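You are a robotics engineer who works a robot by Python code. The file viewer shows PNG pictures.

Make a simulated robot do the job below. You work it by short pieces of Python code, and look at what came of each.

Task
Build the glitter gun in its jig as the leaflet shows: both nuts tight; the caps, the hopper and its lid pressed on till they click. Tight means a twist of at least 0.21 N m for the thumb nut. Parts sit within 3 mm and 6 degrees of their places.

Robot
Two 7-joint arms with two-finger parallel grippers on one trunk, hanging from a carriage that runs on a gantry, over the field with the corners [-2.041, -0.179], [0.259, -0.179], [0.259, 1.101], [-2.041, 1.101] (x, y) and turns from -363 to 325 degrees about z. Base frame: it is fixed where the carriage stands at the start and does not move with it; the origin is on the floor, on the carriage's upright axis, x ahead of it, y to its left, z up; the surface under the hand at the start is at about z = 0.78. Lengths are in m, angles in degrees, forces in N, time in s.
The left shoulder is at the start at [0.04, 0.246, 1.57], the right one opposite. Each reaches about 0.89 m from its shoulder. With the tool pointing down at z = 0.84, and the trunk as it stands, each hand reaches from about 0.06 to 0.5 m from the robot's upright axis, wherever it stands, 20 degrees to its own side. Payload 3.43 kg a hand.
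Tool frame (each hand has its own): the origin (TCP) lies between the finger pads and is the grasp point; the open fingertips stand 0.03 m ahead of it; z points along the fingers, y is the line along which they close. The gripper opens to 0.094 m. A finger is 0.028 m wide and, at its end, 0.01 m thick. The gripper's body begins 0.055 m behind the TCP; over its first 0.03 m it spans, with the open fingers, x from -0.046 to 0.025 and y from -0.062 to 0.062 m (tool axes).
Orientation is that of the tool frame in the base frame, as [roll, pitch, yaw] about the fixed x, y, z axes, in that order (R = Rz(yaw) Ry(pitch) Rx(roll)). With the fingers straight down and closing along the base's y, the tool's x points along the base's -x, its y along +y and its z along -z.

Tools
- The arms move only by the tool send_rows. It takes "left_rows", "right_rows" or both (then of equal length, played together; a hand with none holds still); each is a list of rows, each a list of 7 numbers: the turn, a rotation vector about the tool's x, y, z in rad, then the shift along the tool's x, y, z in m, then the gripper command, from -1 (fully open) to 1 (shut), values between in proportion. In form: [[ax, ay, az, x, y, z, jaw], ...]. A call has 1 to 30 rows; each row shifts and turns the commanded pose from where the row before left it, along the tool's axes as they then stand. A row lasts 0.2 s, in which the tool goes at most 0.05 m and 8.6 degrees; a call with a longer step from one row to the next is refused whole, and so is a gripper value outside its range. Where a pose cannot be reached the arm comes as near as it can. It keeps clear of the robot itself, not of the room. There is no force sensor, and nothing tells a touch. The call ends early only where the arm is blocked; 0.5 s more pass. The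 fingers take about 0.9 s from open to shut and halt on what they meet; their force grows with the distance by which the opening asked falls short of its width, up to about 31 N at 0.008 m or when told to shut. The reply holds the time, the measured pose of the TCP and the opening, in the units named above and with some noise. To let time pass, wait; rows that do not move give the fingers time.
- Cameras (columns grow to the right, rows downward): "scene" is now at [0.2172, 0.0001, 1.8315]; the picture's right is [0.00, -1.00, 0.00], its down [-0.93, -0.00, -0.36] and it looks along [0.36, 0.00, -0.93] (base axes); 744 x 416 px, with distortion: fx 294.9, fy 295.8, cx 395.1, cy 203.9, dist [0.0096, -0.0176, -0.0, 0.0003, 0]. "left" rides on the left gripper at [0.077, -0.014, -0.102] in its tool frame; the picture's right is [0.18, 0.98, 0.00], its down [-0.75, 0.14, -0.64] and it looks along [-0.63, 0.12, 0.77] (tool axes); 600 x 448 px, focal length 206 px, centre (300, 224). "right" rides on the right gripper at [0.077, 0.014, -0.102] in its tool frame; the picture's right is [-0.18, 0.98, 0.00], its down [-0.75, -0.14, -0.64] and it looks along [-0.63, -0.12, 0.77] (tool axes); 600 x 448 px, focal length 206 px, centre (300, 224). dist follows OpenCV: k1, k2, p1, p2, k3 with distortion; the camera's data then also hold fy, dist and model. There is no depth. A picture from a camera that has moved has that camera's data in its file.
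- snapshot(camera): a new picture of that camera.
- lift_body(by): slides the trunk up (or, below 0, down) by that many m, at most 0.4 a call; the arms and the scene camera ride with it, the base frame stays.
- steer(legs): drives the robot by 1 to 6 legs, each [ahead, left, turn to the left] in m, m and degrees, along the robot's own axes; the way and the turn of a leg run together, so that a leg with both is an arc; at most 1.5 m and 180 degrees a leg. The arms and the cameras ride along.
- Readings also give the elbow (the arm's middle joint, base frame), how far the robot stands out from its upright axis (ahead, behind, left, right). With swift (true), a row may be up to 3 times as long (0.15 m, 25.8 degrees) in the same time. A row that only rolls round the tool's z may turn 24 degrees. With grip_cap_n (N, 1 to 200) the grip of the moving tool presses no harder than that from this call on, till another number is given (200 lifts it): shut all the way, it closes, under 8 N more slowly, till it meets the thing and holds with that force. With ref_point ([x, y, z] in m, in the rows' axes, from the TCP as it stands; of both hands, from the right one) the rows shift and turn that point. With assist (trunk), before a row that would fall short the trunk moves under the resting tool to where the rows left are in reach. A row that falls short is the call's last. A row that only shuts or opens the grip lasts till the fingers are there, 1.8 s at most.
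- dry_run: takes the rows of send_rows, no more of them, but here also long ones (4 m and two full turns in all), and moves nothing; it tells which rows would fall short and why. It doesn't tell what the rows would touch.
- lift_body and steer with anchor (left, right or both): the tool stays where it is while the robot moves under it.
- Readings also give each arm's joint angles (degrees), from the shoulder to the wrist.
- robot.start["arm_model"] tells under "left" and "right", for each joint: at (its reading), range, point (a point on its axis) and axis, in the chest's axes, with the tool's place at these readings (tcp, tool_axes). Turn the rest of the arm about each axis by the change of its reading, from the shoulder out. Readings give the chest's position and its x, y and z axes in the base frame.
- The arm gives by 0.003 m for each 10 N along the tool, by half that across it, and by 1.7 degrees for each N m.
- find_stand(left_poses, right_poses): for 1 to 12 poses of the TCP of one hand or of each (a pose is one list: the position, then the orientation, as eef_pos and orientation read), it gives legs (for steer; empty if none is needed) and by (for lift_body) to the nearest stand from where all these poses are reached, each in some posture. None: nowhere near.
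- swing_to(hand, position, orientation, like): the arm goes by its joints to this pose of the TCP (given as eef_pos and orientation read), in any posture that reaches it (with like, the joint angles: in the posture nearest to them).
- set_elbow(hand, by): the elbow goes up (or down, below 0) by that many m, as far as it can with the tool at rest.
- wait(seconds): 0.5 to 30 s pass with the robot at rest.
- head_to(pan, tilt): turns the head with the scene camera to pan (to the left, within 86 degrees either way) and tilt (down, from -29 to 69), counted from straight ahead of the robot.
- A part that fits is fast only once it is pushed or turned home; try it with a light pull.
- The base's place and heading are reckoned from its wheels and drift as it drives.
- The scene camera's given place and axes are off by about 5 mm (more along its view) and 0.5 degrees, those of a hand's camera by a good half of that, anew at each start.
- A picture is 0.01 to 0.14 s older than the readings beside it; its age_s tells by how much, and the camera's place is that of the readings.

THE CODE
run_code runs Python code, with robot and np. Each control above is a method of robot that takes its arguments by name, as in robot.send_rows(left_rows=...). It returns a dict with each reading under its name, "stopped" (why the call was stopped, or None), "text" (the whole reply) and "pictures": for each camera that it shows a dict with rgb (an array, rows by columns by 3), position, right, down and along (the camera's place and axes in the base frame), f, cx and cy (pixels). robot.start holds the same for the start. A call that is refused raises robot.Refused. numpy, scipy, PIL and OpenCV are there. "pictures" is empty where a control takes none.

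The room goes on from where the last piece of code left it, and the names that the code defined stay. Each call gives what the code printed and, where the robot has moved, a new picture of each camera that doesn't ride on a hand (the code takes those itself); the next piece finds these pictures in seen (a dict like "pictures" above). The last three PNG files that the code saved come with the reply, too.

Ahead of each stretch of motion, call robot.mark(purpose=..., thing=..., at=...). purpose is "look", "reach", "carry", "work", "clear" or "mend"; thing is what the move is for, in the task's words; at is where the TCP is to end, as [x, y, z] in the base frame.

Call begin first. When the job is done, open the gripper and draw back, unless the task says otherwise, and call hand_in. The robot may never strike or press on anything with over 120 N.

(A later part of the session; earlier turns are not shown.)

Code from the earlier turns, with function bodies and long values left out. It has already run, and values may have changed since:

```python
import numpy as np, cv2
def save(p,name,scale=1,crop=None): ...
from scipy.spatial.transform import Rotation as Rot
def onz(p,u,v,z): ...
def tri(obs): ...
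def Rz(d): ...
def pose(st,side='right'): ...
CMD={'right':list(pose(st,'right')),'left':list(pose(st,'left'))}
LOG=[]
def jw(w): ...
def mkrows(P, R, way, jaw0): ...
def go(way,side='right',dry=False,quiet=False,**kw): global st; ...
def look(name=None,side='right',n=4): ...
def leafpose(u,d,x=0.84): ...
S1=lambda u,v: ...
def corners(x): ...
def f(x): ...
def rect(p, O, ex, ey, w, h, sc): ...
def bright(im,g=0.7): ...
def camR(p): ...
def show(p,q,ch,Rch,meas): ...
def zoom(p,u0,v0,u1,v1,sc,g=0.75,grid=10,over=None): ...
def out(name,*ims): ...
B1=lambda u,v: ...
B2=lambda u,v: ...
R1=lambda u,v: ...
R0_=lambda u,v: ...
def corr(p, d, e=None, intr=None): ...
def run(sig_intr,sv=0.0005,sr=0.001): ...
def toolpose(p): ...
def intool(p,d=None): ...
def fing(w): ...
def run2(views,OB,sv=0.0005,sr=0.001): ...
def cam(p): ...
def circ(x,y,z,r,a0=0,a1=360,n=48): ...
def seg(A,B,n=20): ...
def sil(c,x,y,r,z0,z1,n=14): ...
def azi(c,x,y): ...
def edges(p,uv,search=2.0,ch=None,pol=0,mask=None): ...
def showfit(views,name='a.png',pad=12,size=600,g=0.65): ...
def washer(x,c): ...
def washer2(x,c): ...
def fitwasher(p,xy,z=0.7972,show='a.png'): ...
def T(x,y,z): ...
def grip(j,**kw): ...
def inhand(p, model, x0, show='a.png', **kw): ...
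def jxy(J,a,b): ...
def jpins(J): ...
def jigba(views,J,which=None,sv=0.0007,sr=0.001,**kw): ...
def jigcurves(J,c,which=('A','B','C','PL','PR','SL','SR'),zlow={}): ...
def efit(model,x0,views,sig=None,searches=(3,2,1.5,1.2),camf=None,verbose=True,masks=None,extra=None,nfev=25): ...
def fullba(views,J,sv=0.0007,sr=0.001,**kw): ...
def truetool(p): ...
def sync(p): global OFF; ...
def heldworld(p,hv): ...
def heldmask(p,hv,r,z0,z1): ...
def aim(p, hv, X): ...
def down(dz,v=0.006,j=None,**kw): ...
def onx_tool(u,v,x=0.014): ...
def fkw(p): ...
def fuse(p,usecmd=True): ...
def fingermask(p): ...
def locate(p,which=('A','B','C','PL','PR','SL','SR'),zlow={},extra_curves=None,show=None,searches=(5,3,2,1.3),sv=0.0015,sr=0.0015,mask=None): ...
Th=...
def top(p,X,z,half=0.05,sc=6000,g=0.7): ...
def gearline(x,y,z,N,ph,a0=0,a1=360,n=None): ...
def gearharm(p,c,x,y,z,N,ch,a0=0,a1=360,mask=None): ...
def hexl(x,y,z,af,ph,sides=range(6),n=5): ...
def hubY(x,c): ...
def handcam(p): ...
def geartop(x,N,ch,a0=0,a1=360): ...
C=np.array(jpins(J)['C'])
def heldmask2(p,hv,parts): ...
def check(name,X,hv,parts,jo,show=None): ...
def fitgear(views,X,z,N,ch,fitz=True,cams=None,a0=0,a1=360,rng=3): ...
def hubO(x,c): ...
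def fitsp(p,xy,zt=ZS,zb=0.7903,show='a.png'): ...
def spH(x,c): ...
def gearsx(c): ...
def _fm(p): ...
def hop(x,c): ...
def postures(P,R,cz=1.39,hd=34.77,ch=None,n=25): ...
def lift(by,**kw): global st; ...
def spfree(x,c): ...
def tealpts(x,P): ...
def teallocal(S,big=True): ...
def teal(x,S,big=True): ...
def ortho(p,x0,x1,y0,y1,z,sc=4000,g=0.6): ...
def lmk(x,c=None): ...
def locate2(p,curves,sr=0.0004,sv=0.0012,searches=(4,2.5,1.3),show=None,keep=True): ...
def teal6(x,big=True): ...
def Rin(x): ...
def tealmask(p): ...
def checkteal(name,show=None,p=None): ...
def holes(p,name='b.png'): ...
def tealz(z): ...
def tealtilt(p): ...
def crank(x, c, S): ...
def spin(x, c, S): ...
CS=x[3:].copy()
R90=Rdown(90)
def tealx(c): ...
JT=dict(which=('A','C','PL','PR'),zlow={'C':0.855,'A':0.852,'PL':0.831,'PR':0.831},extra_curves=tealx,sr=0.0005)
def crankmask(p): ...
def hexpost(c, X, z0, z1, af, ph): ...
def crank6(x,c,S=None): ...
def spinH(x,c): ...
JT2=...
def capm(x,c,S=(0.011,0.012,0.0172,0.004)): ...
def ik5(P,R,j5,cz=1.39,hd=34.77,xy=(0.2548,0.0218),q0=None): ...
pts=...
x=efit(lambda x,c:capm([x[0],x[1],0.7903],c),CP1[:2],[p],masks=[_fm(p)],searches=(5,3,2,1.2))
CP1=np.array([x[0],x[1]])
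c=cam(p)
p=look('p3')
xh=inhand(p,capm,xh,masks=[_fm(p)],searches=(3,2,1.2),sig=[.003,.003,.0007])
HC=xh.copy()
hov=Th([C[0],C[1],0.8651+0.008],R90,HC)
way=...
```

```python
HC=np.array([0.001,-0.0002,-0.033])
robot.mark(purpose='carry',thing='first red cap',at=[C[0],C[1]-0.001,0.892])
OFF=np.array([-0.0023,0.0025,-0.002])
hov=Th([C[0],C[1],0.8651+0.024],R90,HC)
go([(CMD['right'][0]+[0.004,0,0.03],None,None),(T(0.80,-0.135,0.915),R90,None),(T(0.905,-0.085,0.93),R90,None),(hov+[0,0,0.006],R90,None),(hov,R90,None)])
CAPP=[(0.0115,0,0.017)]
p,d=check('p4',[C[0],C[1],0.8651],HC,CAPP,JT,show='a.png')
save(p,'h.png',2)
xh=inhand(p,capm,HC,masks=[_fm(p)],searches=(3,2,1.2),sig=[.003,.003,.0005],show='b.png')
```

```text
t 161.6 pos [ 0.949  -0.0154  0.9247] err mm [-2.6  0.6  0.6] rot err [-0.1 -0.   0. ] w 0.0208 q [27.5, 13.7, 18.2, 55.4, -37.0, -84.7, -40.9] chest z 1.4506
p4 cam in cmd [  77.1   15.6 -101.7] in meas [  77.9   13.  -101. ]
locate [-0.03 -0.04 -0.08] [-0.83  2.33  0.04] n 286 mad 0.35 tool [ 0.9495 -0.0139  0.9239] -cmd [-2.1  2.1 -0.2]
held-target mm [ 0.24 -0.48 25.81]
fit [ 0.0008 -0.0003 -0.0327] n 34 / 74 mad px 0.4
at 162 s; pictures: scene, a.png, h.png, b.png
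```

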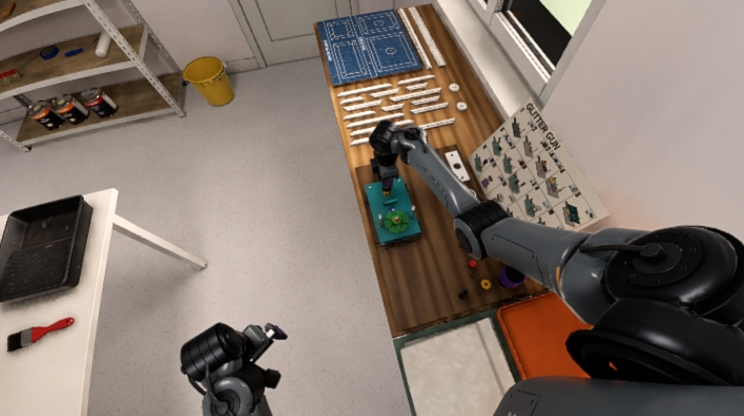

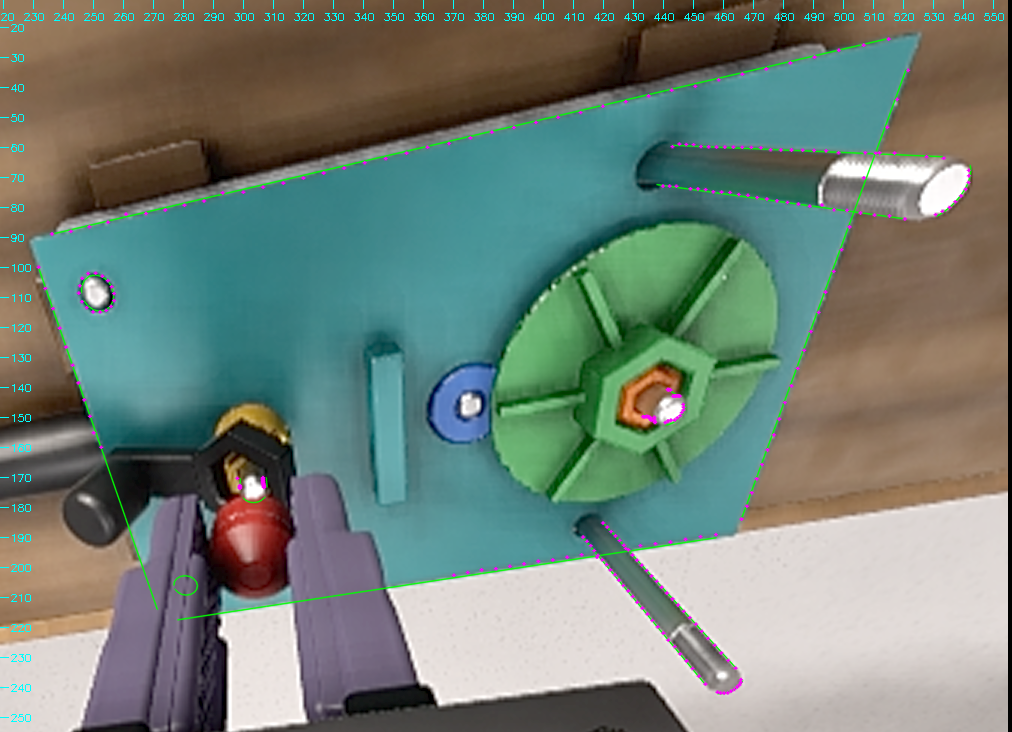

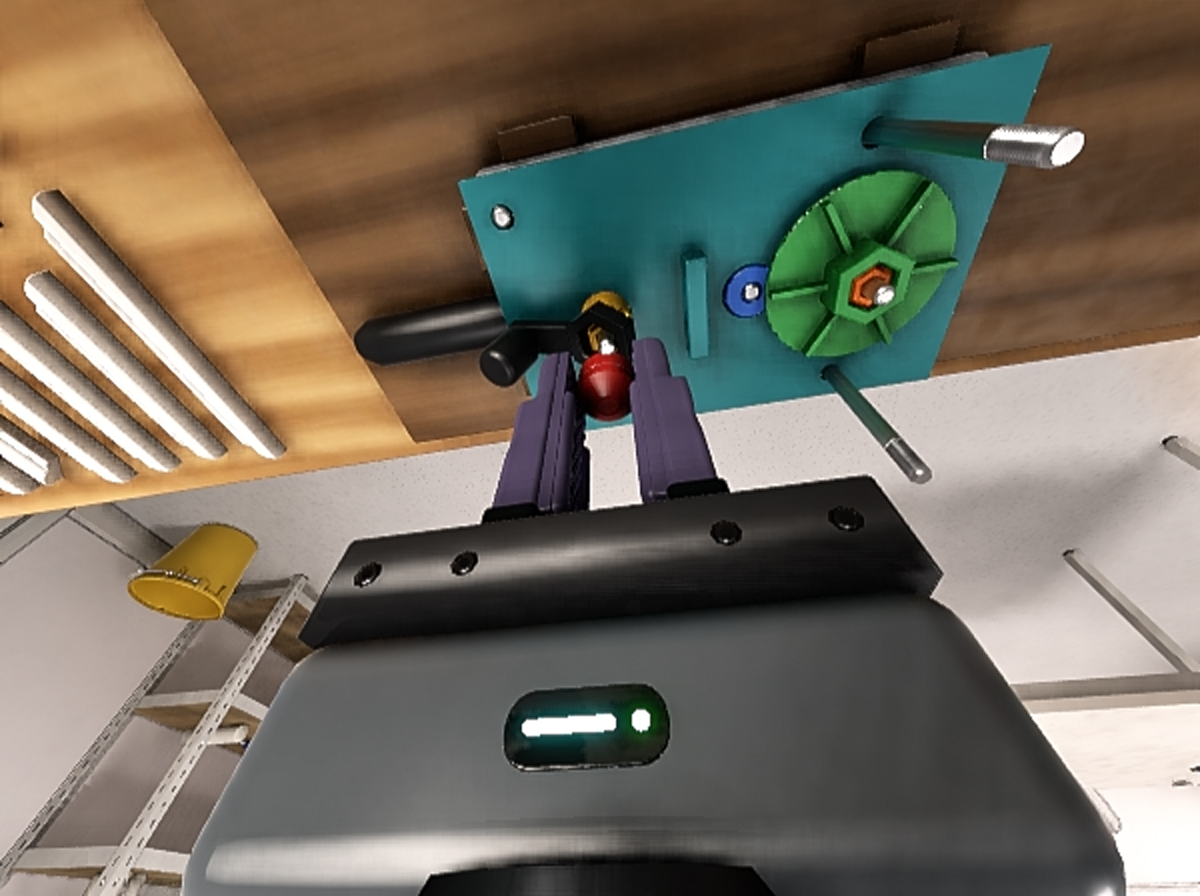

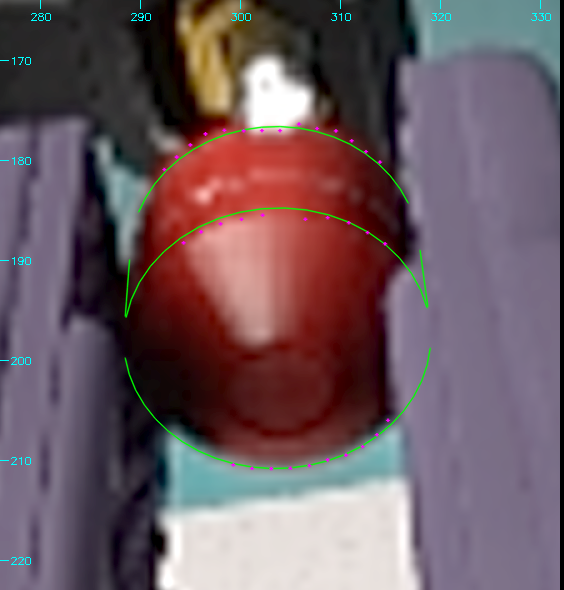

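```python
go([(aim(p,HC,[C[0],C[1],0.8651+0.003]),R90,None,0.012)])
p,d=check('p5',[C[0],C[1],0.8651],HC,CAPP,JT2)
out('a.png',zoom(p,235,130,345,225,9,g=0.6))
```

```text
t 162.3 pos [ 0.9487 -0.014   0.9   ] err mm [-2.6  1.5 -1.3] rot err [0.1 0.2 0.2] w 0.0208 q [28.1, 15.0, 14.8, 50.2, -34.4, -79.6, -41.7] chest z 1.4506
p5 cam in cmd [  76.3   17.1 -100.6] in meas [  77.6   15.1 -102. ]
locate [-0.03 -0.02 -0.06] [ 0.48  1.94 -0.41] n 269 mad 0.34 tool [ 0.9488 -0.0129  0.8996] -cmd [-2.6  2.6 -1.7]
held-target mm [-0.57  0.54  1.49]
at 162 s; pictures: scene, a.png
```

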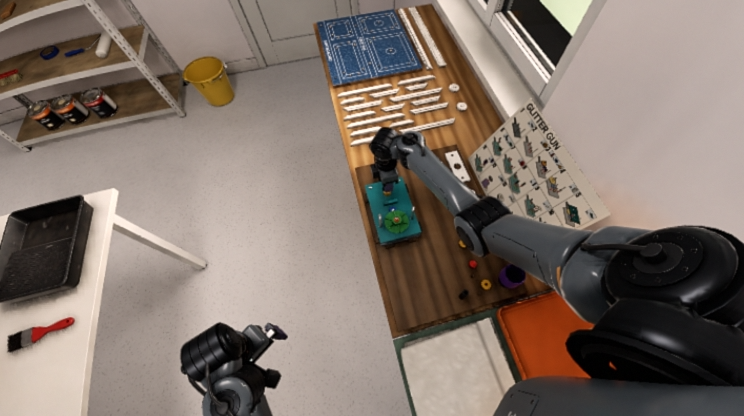

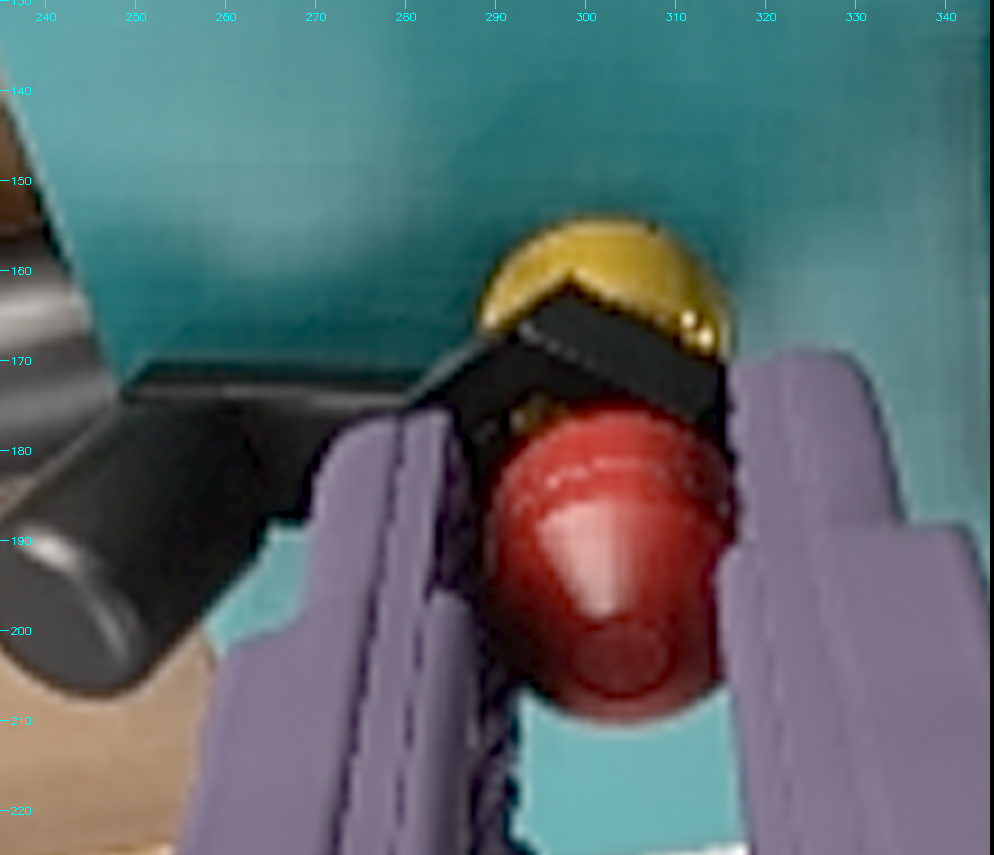

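```python
robot.mark(purpose='work',thing='first red cap',at=[C[0],C[1]-0.001,0.889])
P0=CMD['right'][0]+[0.0006,-0.0005,0]
go([(P0+[0,0,-0.001],R90,None),(P0+[0,0,-0.008],R90,None,0.0025)])
p,d=check('p6',[C[0],C[1],0.8651],HC,CAPP,JT2)
out('a.png',zoom(p,235,130,345,225,9,g=0.6))
```

```text
t 163.5 pos [ 0.949  -0.015   0.8926] err mm [-2.9  1.  -0.7] rot err [0.3 0.  0.1] w 0.0208 q [28.5, 15.5, 13.8, 48.3, -33.4, -77.8, -42.1] chest z 1.4505
p6 cam in cmd [  76.3   17.  -100.5] in meas [  76.7   14.2 -101.6]
locate [-0.   -0.02 -0.05] [0.67 2.51 0.28] n 251 mad 0.36 tool [ 0.9498 -0.0128  0.8923] -cmd [-2.2  3.2 -1. ]
held-target mm [ 0.46  0.71 -5.84]
at 164 s; pictures: scene, a.png
```

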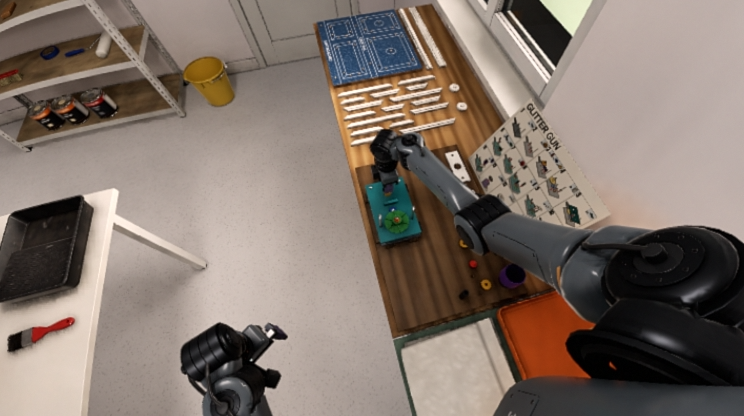

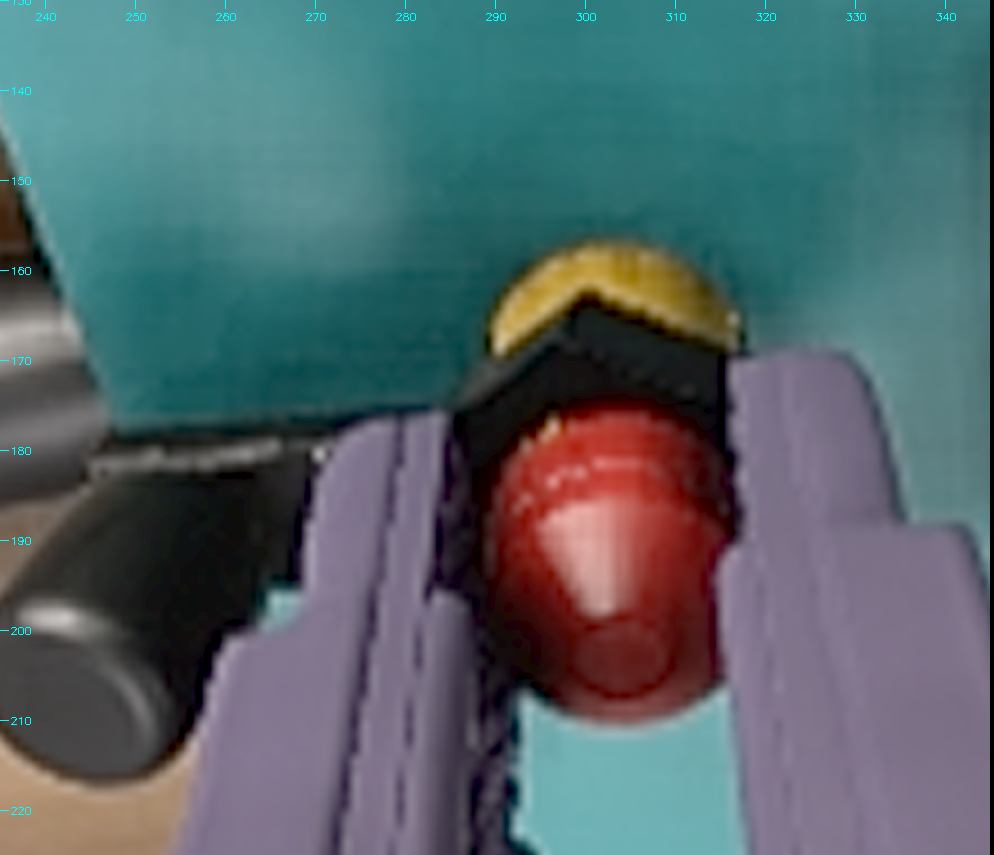

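```python
down(0.006,0.002)
p,d=check('p7',[C[0],C[1],0.8651],HC,CAPP,JT2)
xh=inhand(p,capm,HC,masks=[_fm(p)],searches=(3,2,1.2),sig=[.0005,.001,.003],show=None)
out('a.png',zoom(p,225,130,345,235,8,g=0.6))
```

```text
t 164.3 pos [ 0.95   -0.0146  0.8897] err mm [-1.9  1.4  2.4] rot err [0.1 0.  0.2] w 0.0208 q [28.9, 15.7, 13.2, 47.0, -33.0, -77.0, -42.4] chest z 1.4509
p7 cam in cmd [  76.4   16.7 -101.3] in meas [ 77.6  15.1 -99. ]
locate [-0.01 -0.03 -0.02] [0.93 2.44 1.61] n 254 mad 0.28 tool [ 0.9501 -0.0128  0.8885] -cmd [-1.8  3.2  1.2]
held-target mm [ 0.78  0.71 -9.64]
fit [ 0.0001 -0.0003 -0.0316] n 36 / 74 mad px 0.34
at 164 s; pictures: scene, a.png
```

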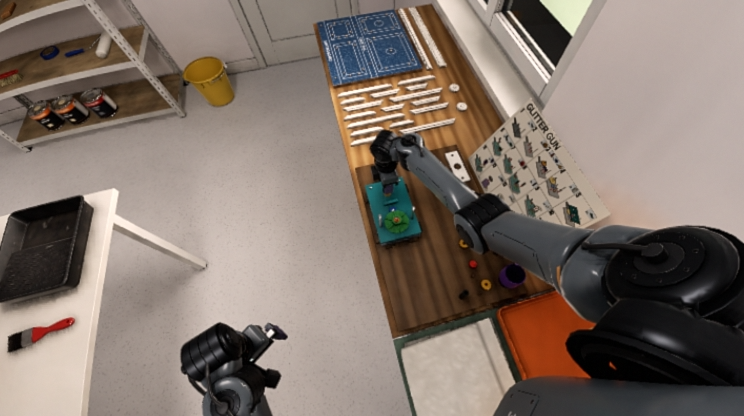

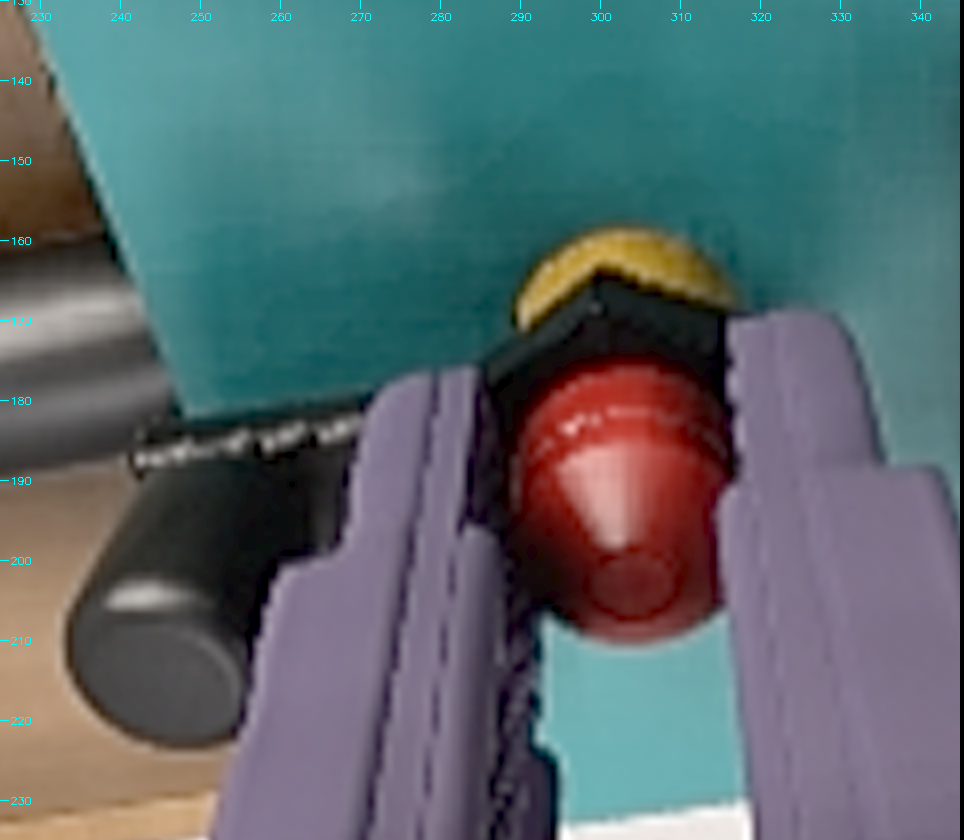

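```python
down(0.006,0.002)
p,d=check('p8',[C[0],C[1],0.8651],HC,CAPP,JT2)
xh=inhand(p,capm,HC,masks=[_fm(p)],searches=(3,2,1.2),sig=[.0005,.001,.003],show=None)
out('a.png',zoom(p,225,130,345,235,8,g=0.6))
```

```text
t 165.4 pos [ 0.9492 -0.0148  0.8863] err mm [-2.7  1.2  5. ] rot err [0.1 0.5 0.3] w 0.0212 q [29.3, 15.8, 12.9, 46.1, -32.8, -76.7, -42.6] chest z 1.4508
p8 cam in cmd [  75.    16.7 -106.6] in meas [  75.9   15.3 -101.6]
locate [-0.01 -0.04 -0.04] [1.37 1.85 1.43] n 241 mad 0.29 tool [ 0.9499 -0.0122  0.8873] -cmd [-2.   3.8  6. ]
held-target mm [  0.44   1.21 -10.78]
fit [ 0.0003 -0.0003 -0.0317] n 36 / 74 mad px 0.39
at 165 s; pictures: scene, a.png
```

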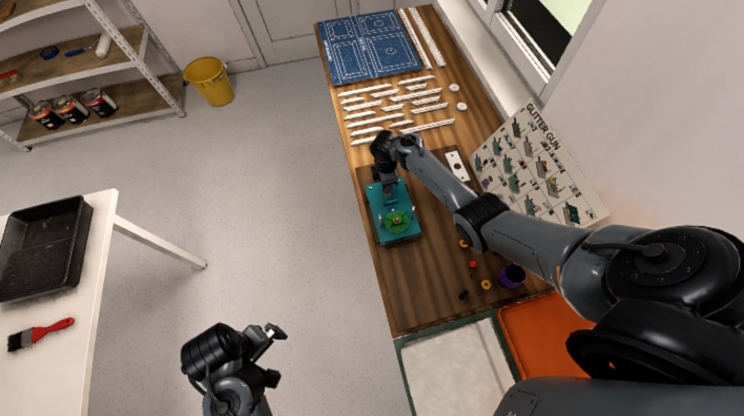

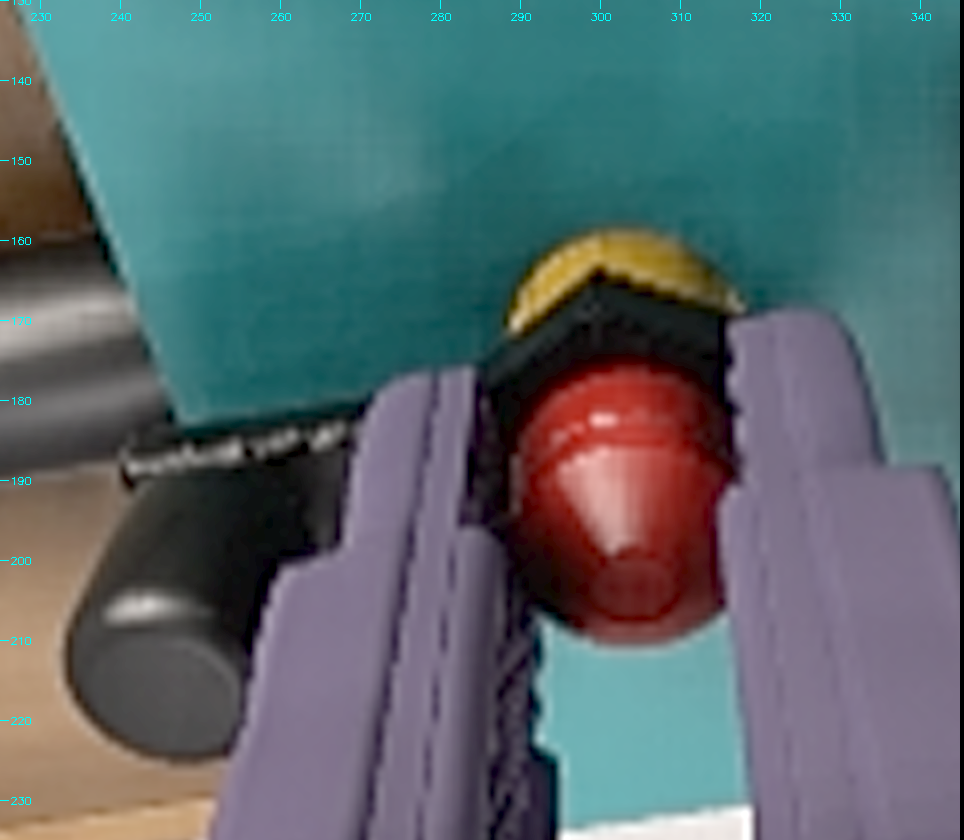

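```python
robot.mark(purpose='work',thing='first red cap (light pull)',at=[C[0],C[1]-0.001,0.891])
down(-0.007,0.004)
go([(CMD['right'][0],None,None),(CMD['right'][0],None,None),(CMD['right'][0]+[0,0,0.0045],None,None,0.0015)],grip_cap_n=2)
p,d=check('p9',[C[0],C[1],0.8651],HC,CAPP,JT2)
xh=inhand(p,capm,HC+[0,0,-0.002],masks=[_fm(p)],searches=(4,3,2,1.2),sig=[.0005,.001,.004],show='b.png')
print('cap depth',(heldworld(p,xh)-C)*1e3)
out('a.png',zoom(p,225,130,345,235,8,g=0.6))
```

```text
t 166.0 pos [ 0.949  -0.0148  0.8863] err mm [-2.9  1.2 -2. ] rot err [0.1 0.1 0.2] w 0.0208 q [28.9, 15.7, 13.1, 46.8, -32.9, -76.8, -42.4] chest z 1.4502
t 167.3 pos [ 0.9494 -0.0155  0.8905] err mm [-2.5  0.5 -2.3] rot err [-0.2  0.2 -0.3] w 0.0219 q [28.7, 15.6, 13.2, 47.6, -33.0, -77.6, -41.8] chest z 1.4506
p9 cam in cmd [  75.6   17.  -100. ] in meas [  76.5   14.5 -102. ]
locate [-0.04 -0.04 -0.01] [ 0.56  1.62 -1.41] n 254 mad 0.34 tool [ 0.9498 -0.0134  0.8893] -cmd [-2.1  2.6 -3.5]
held-target mm [ 0.45 -0.03 -8.85]
fit [ 0.0009 -0.0003 -0.0326] n 39 / 74 mad px 0.5
cap depth [ 0.55396258 -0.12826756 -8.43318268]
at 167 s; pictures: scene, b.png, a.png
```

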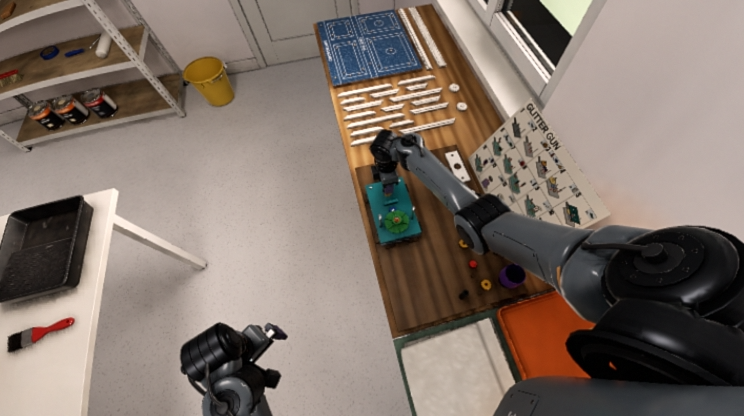

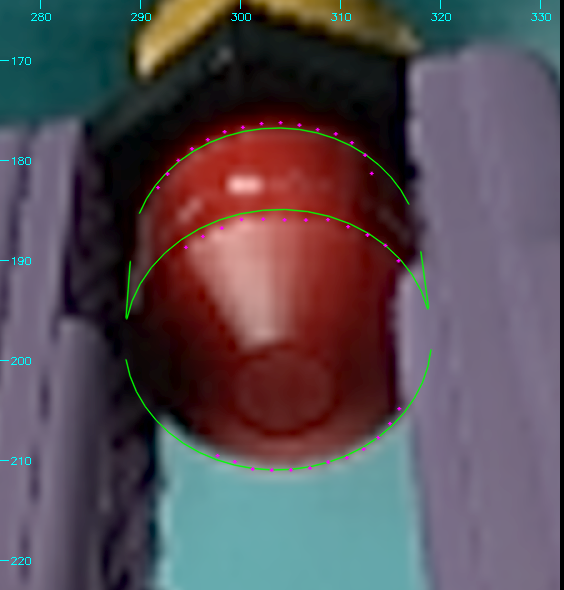

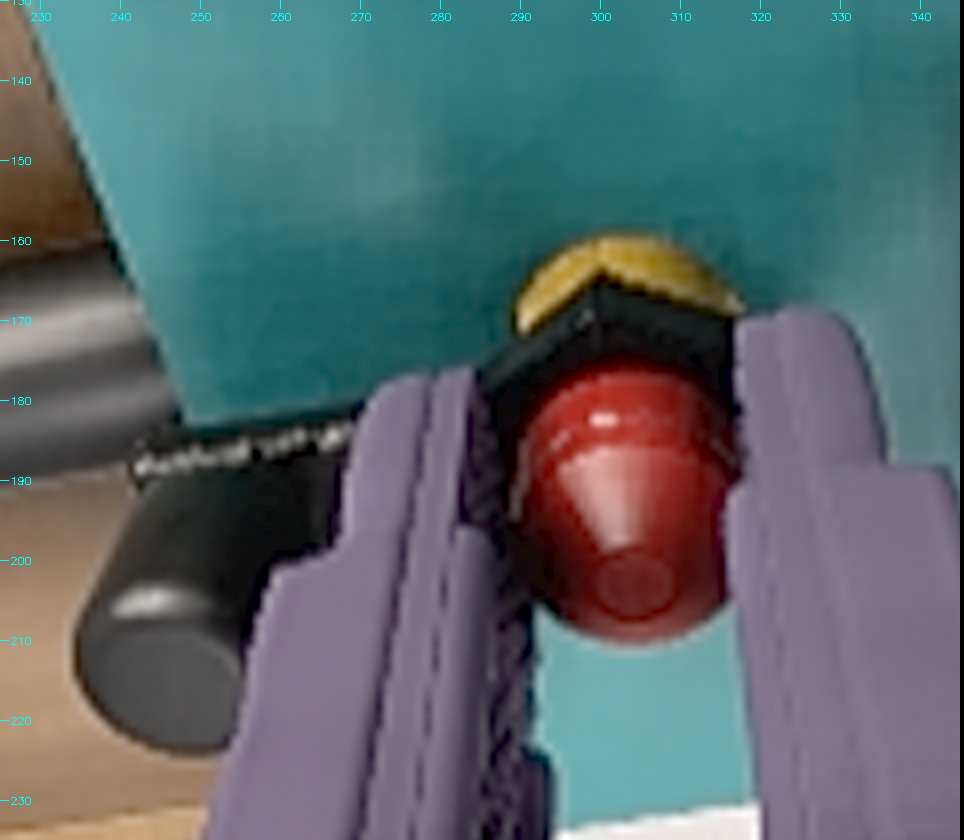

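```python
go([(CMD['right'][0]+[0,0,0.005],None,None,0.002)])
p,d=check('p10',[C[0],C[1],0.8651],HC,CAPP,JT2)
def capw(p,X,z0,show=None):
    x=efit(lambda x,c:capm([x[0],x[1],x[2]],c),[X[0],X[1],z0],[p],masks=[_fm(p)],searches=(4,3,2,1.2),sig=[.0005,.00005,.005],verbose=False)
    if show: showfit([p],show)
    print(p['name'],'cap rel. to pin top mm',np.round((x-X)*1e3,2),'n',efit.n,'mad',round(efit.mad,2)); return x
def cranktilt(p,t0=5,show=None):
    def m(x,c):
        t=np.radians(x[0]); piv=np.array([C[0]+0.013+x[1],C[1]+x[2],0.845+x[4]]); o=piv+np.array([-0.0143*np.cos(t),0,0.0143*np.sin(t)])
        ks=crank6([*o,x[3],0,x[0]],c); return ks[12:]
    x=efit(m,[t0,0.001,0,0,0],[p],masks=[_fm(p)],searches=(4,3,2,1.2),sig=[10,.0007,.0005,3,.0002],verbose=False)
    if show: showfit([p],show,size=900)
    print(p['name'],'crank tilt, dx, dy, yaw, dz',np.round(x*[1,1e3,1e3,1,1e3],2),'n',efit.n,'mad',round(efit.mad,2)); return x
V_={q['name']:q for q in LOG}
for n in ['p6','p7','p8','p9','p10']:
    capw(V_[n],C,0.857); cranktilt(V_[n],t0=12 if n=='p6' else 6,show='b.png')
out('a.png',zoom(p,225,130,345,235,8,g=0.6))
```

```text
t 168.3 pos [ 0.9492 -0.016   0.8964] err mm [-2.7  0.  -1.4] rot err [-0.1  0.2 -0.3] w 0.0219 q [28.5, 15.4, 14.1, 48.9, -33.8, -78.7, -41.5] chest z 1.4506
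p10 cam in cmd [ 76.2  16.6 -99. ] in meas [  76.4   13.9 -100.2]
locate [-0.03 -0.04 -0.01] [ 0.11  2.03 -0.01] n 256 mad 0.34 tool [ 0.9498 -0.0136  0.8947] -cmd [-2.2  2.5 -3.1]
held-target mm [ 0.38 -0.15 -3.4 ]
p6 cap rel. to pin top mm [ 0.55 -0.01 -4.71] n 35 mad 0.39
p6 crank tilt, dx, dy, yaw, dz [14.07  0.3  -0.42  1.28 -0.26] n 58 mad 0.21
p7 cap rel. to pin top mm [ 0.87 -0.01 -8.48] n 36 mad 0.36
p7 crank tilt, dx, dy, yaw, dz [ 5.68  0.88 -0.43  1.23 -0.29] n 50 mad 0.19
p8 cap rel. to pin top mm [ 0.56 -0.   -8.58] n 35 mad 0.37
Traceback (most recent call last):
  File "code122", line 17, in <module>
    capw(V_[n],C,0.857); cranktilt(V_[n],t0=12 if n=='p6' else 6,show='b.png')
                         ~~~~~~~~~^^^^^^^^^^^^^^^^^^^^^^^^^^^^^^^^^^^^^^^^^^^^
  File "code122", line 12, in cranktilt
    x=efit(m,[t0,0.001,0,0,0],[p],masks=[_fm(p)],searches=(4,3,2,1.2),sig=[10,.0007,.0005,3,.0002],verbose=False)
  File "code29", line 22, in efit
    o=least_squares(f,x,loss=rho,f_scale=1.5,x_scale='jac',max_nfev=nfev,xtol=1e-6,ftol=1e-5); x=o.x
  File "code29", line 15, in f
    r_=[((curves(x,i,p)[0]-M[i][0])*M[i][1]).sum(1)*M[i][2]/0.3 for i,p in enumerate(views)]
          ~~~~~~~~~~~~~~~~^~~~~~~~
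ValueError: operands could not be broadcast together with shapes (92,2) (102,2)
at 168 s; pictures: scene, b.png
```

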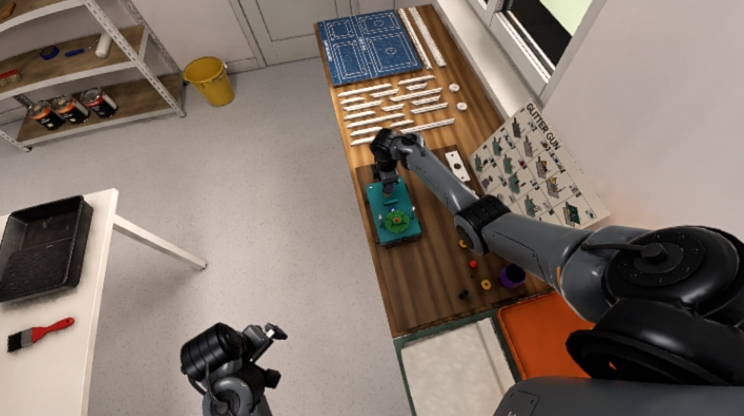

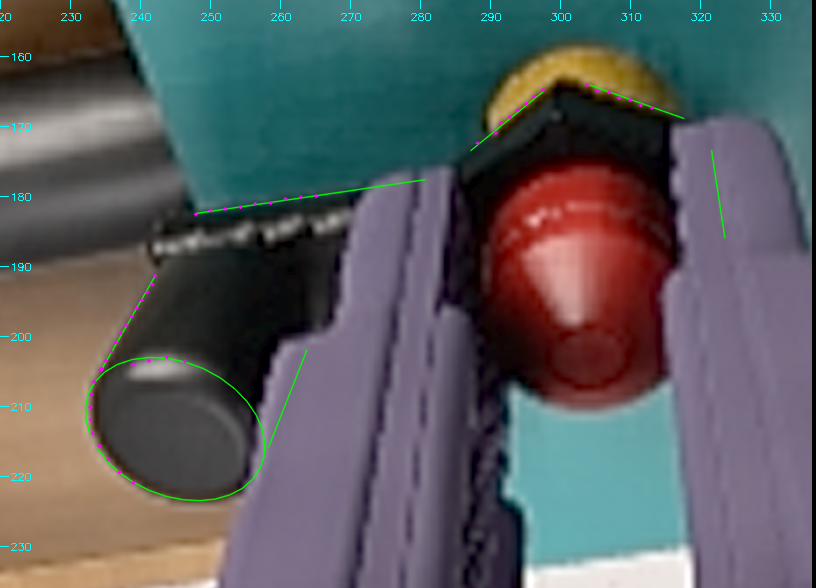

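```python
def cranktilt(p,t0=5,show=None):
    def m(x,c):
        t=np.radians(x[0]); piv=np.array([C[0]+0.013+x[1],C[1]+x[2],0.845+x[4]]); o=piv+np.array([-0.0143*np.cos(t),0,0.0143*np.sin(t)])
        R=Rot.from_rotvec([0,t,0]).as_matrix()@Rz(x[3]); cl=dict(position=R.T@(np.array(c['position'])-o))
        ks=crank([0,0,0,0],cl,CS)[12:]+hexl(0,0,0,CS[2],30,sides=[3,4],n=10)+[seg([0.017,-0.007,0],[0.047,-0.007,0],16)]
        return [k@R.T+o for k in ks]
    x=efit(m,[t0,0.001,0,0,0],[p],masks=[_fm(p)],searches=(4,3,2,1.2),sig=[10,.0007,.0005,3,.0002],verbose=False)
    if show: showfit([p],show,size=900)
    print(p['name'],'crank tilt, dx, dy, yaw, dz',np.round(x*[1,1e3,1e3,1,1e3],2),'n',efit.n,'mad',round(efit.mad,2)); return x
for n in ['p7','p8','p9','p10']:
    capw(V_[n],C,0.857); cranktilt(V_[n],t0=6,show='b.png')
out('a.png',zoom(p,225,130,345,235,8,g=0.6))
```

```text
p7 cap rel. to pin top mm [ 0.87 -0.01 -8.48] n 36 mad 0.36
p7 crank tilt, dx, dy, yaw, dz [ 5.68  0.88 -0.43  1.23 -0.29] n 50 mad 0.19
p8 cap rel. to pin top mm [ 0.56 -0.   -8.58] n 35 mad 0.37
p8 crank tilt, dx, dy, yaw, dz [ 2.67  1.1   0.03  0.66 -0.25] n 50 mad 0.3
p9 cap rel. to pin top mm [ 0.56 -0.   -8.58] n 39 mad 0.53
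p9 crank tilt, dx, dy, yaw, dz [ 2.61  1.12 -0.04  0.04 -0.27] n 46 mad 0.24
p10 cap rel. to pin top mm [ 0.32 -0.01 -8.62] n 42 mad 0.52
p10 crank tilt, dx, dy, yaw, dz [ 1.69  1.25  0.09 -0.31 -0.25] n 53 mad 0.23
at 168 s; pictures: b.png, a.png
```

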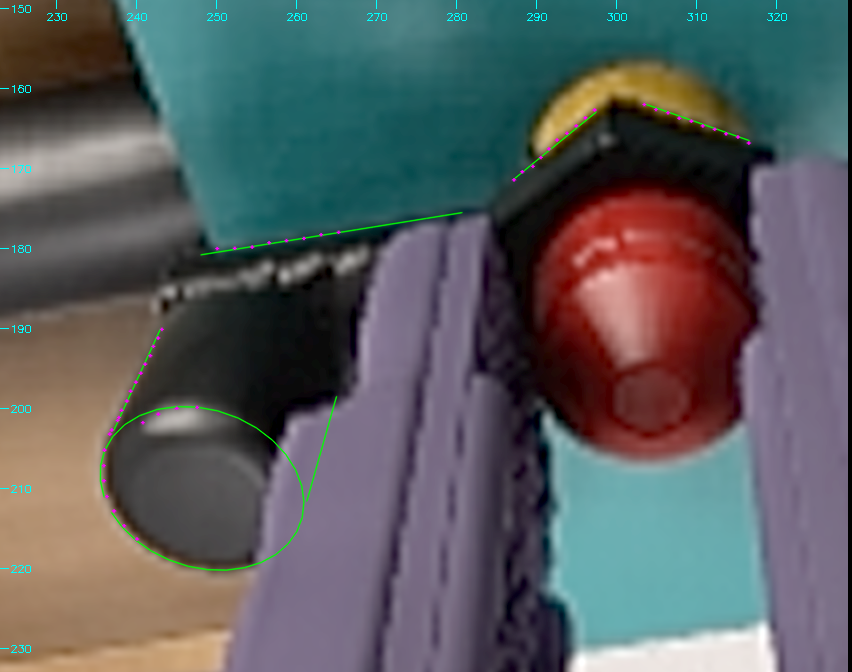

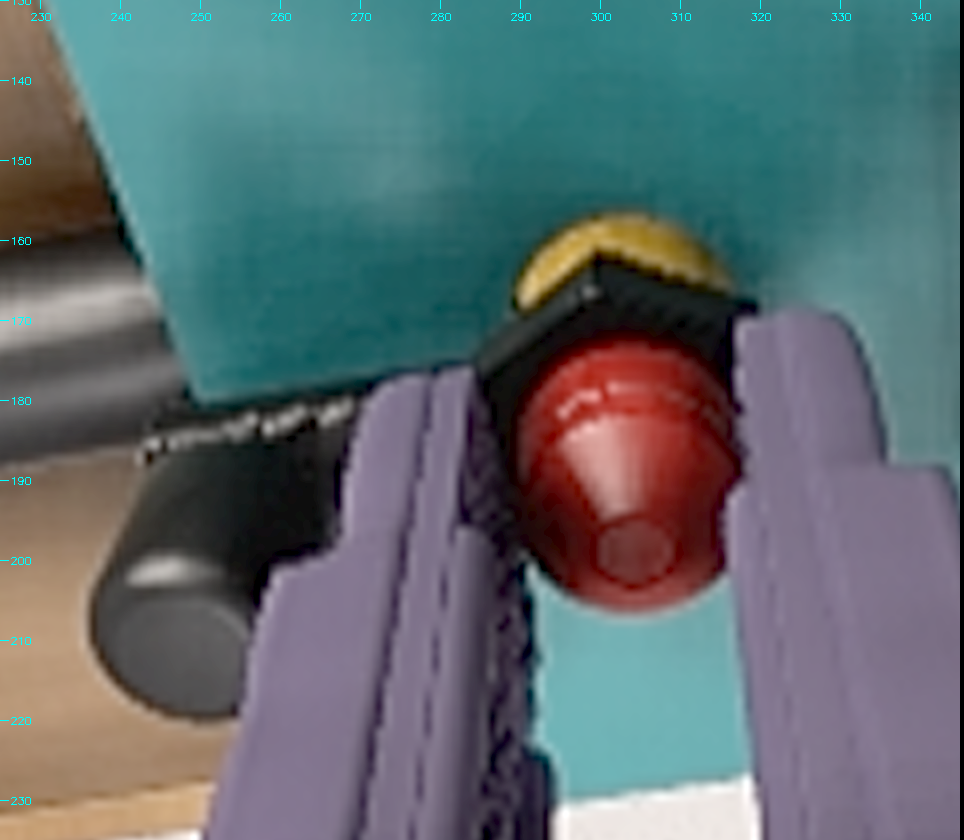

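```python
robot.mark(purpose='clear',thing='first red cap',at=[C[0],C[1],0.93])
OFF=np.array([-0.0026,0.0026,-0.0018])
go([(CMD['right'][0]+[0,0,0.004],None,jw(0.032)),(T(C[0]-0.003,C[1]-0.005,0.93),R90,None,0.018)],grip_cap_n=200)
p=look('p11'); locate(p,**JT2); capw(p,C,0.857); cranktilt(p,t0=2,show='b.png')
OFF=np.array([-0.0029,0.0026,-0.0018])
robot.mark(purpose='reach',thing='second red cap',at=[0.6443,-0.2092,0.823])
way=[(T(0.895,-0.09,0.93),R90,None),(T(0.80,-0.145,0.915),R90,None),(T(0.6443,-0.2092,0.866),R90,None)]
o=go(way+[(T(0.6443,-0.2092,0.823),R90,None)],dry=True)
if 'every row' in o['text']:
    go(way)
    p=look('q1'); fuse(p); save(p,'h.png',2)
    x=efit(lambda x,c:capm([x[0],x[1],0.7903],c),[0.6443,-0.2092],[p],masks=[_fm(p)],searches=(5,3,2,1.2)); showfit([p],'a.png')
```

```text
t 169.4 pos [ 0.9461 -0.0179  0.9303] err mm [-3.   2.2 -1.5] rot err [-0.1  0.2 -0.3] w 0.0317 q [26.8, 13.2, 19.7, 57.5, -38.6, -86.5, -39.9] chest z 1.4506
p11 cam in cmd [ 76.3  17.1 -99.8] in meas [  78.7   14.  -101.1]
locate [-0.03 -0.04 -0.01] [0.21 2.91 0.23] n 257 mad 0.41 tool [ 0.9467 -0.0168  0.9298] -cmd [-2.4  3.3 -2. ]
p11 cap rel. to pin top mm [ 0.31  0.01 -8.41] n 74 mad 0.33
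p11 crank tilt, dx, dy, yaw, dz [ 1.79  1.08  0.14  0.58 -0.09] n 48 mad 0.25
10 rows: every row is in reach
t 172.1 pos [ 0.6429 -0.2117  0.8671] err mm [-4.3  0.1 -0.7] rot err [-0.1  0.2 -0.3] w 0.0317 q [-20.6, -11.4, 50.1, 106.6, -59.2, -80.0, -46.7] chest z 1.4506
q1 cam in cmd [  76.7   19.5 -100.9] in meas [  77.1   15.2 -101.4]
fused [ 0.6431 -0.2116  0.8666] spread [1.3 0.5 0.8]
fit [ 0.6432 -0.2087] n 69 / 74 mad px 0.17
at 172 s; pictures: scene, b.png, h.png, a.png
```

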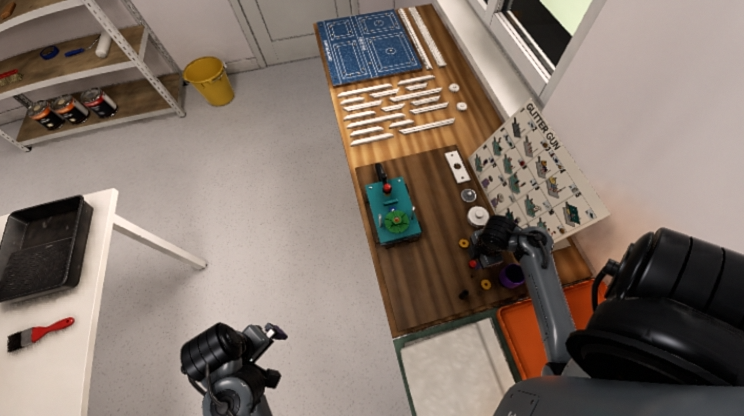

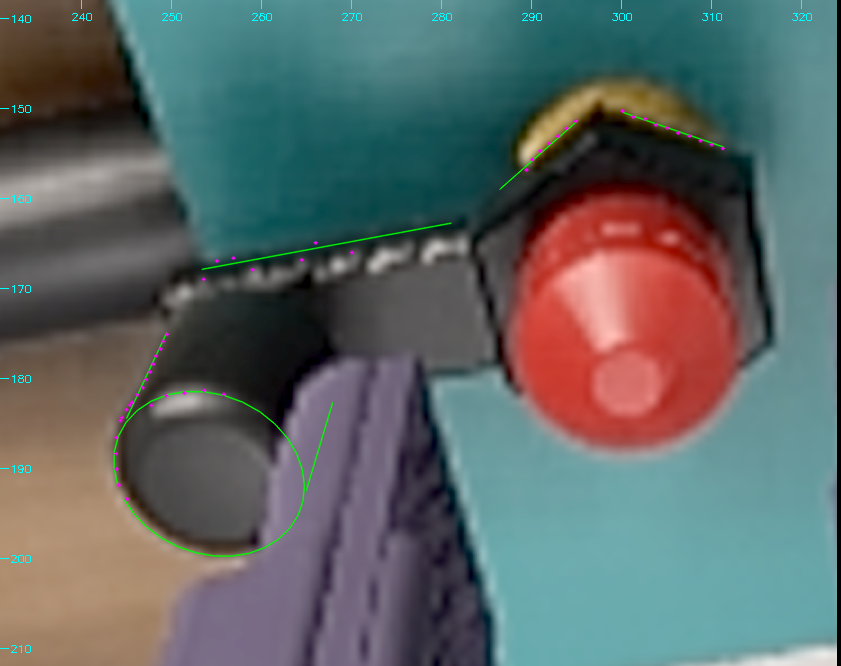

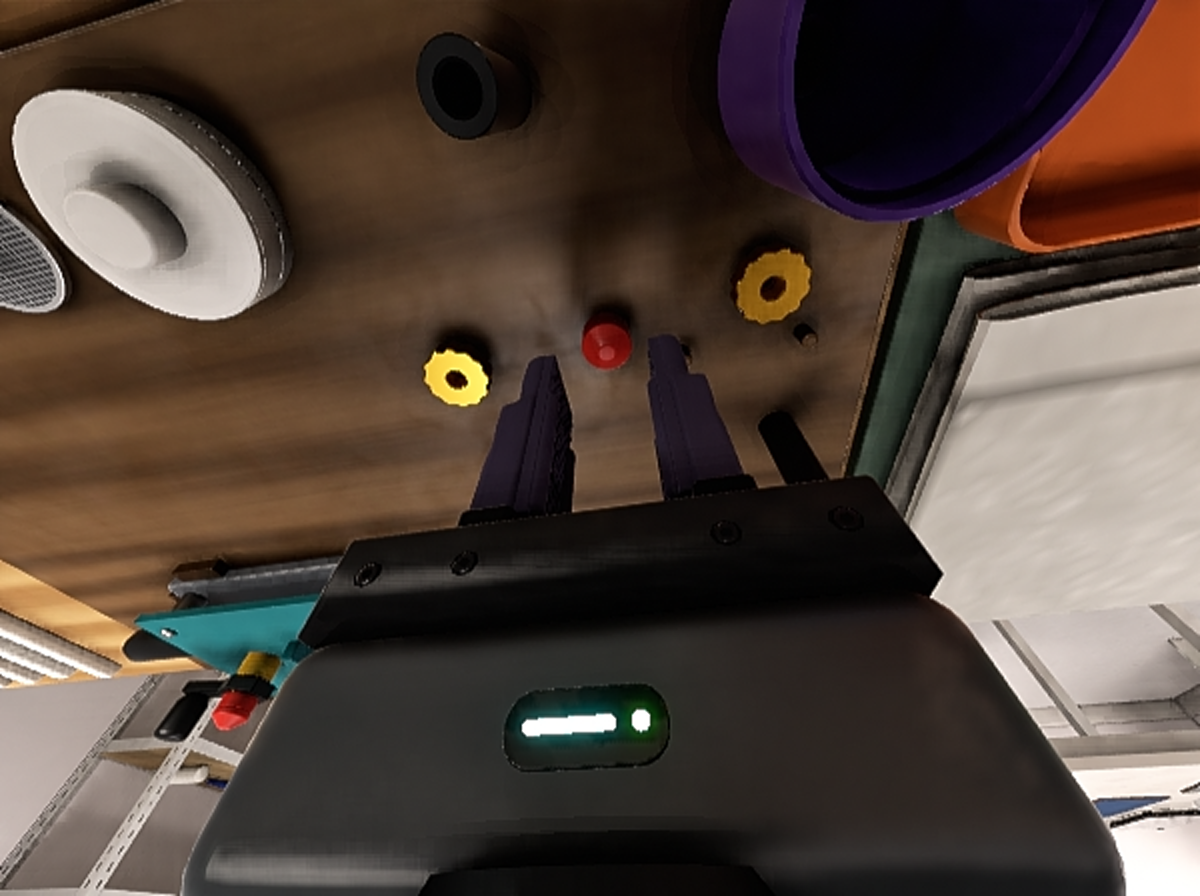

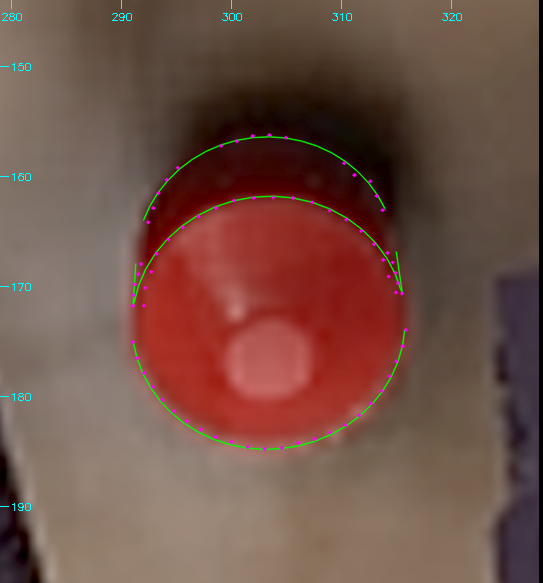

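```python
CP2=np.array(x[:2]); V_={q['name']:q for q in LOG}
print('peg2',tri([(cam(V_['p1']),805/2,187/2),(cam(V_['q1']),810/2,339/2)]))
pg=onz(cam(V_['p1']),650/2,220/2,0.803); print('peg1',pg,'clear mm',(CP2[0]-0.026-pg[0]-0.003)*1e3)
go([(T(CP2[0],CP2[1],0.8232),R90,None,0.02)])
p=look('q2'); fuse(p)
xh=inhand(p,capm,[0,0,-0.033],masks=[_fm(p)],searches=(5,3,2,1.2),sig=[.003,.003,.0007]); save(p,'h.png',2)
```

```text
peg2 (array([ 0.55474029, -0.19469342,  0.80044118]), [array([ 0.8, -0.2]), array([-0.6,  0.1])])
peg1 [ 0.61038565 -0.19472718  0.803     ] clear mm 3.7960598262962746
t 173.8 pos [ 0.6413 -0.2076  0.8231] err mm [-6.   1.4 -1.3] rot err [-0.1  0.2 -0.3] w 0.0317 q [-26.6, -3.0, 37.1, 99.2, -44.6, -70.9, -47.0] chest z 1.4501
q2 cam in cmd [ 75.7  18.6 -99.2] in meas [  77.3   12.5 -100.3]
fused [ 0.6426 -0.2081  0.8221] spread [1.7 0.4 0.4]
fit [-0.0003 -0.0007 -0.0325] n 58 / 74 mad px 0.16
at 174 s; pictures: scene, a.png, h.png
```

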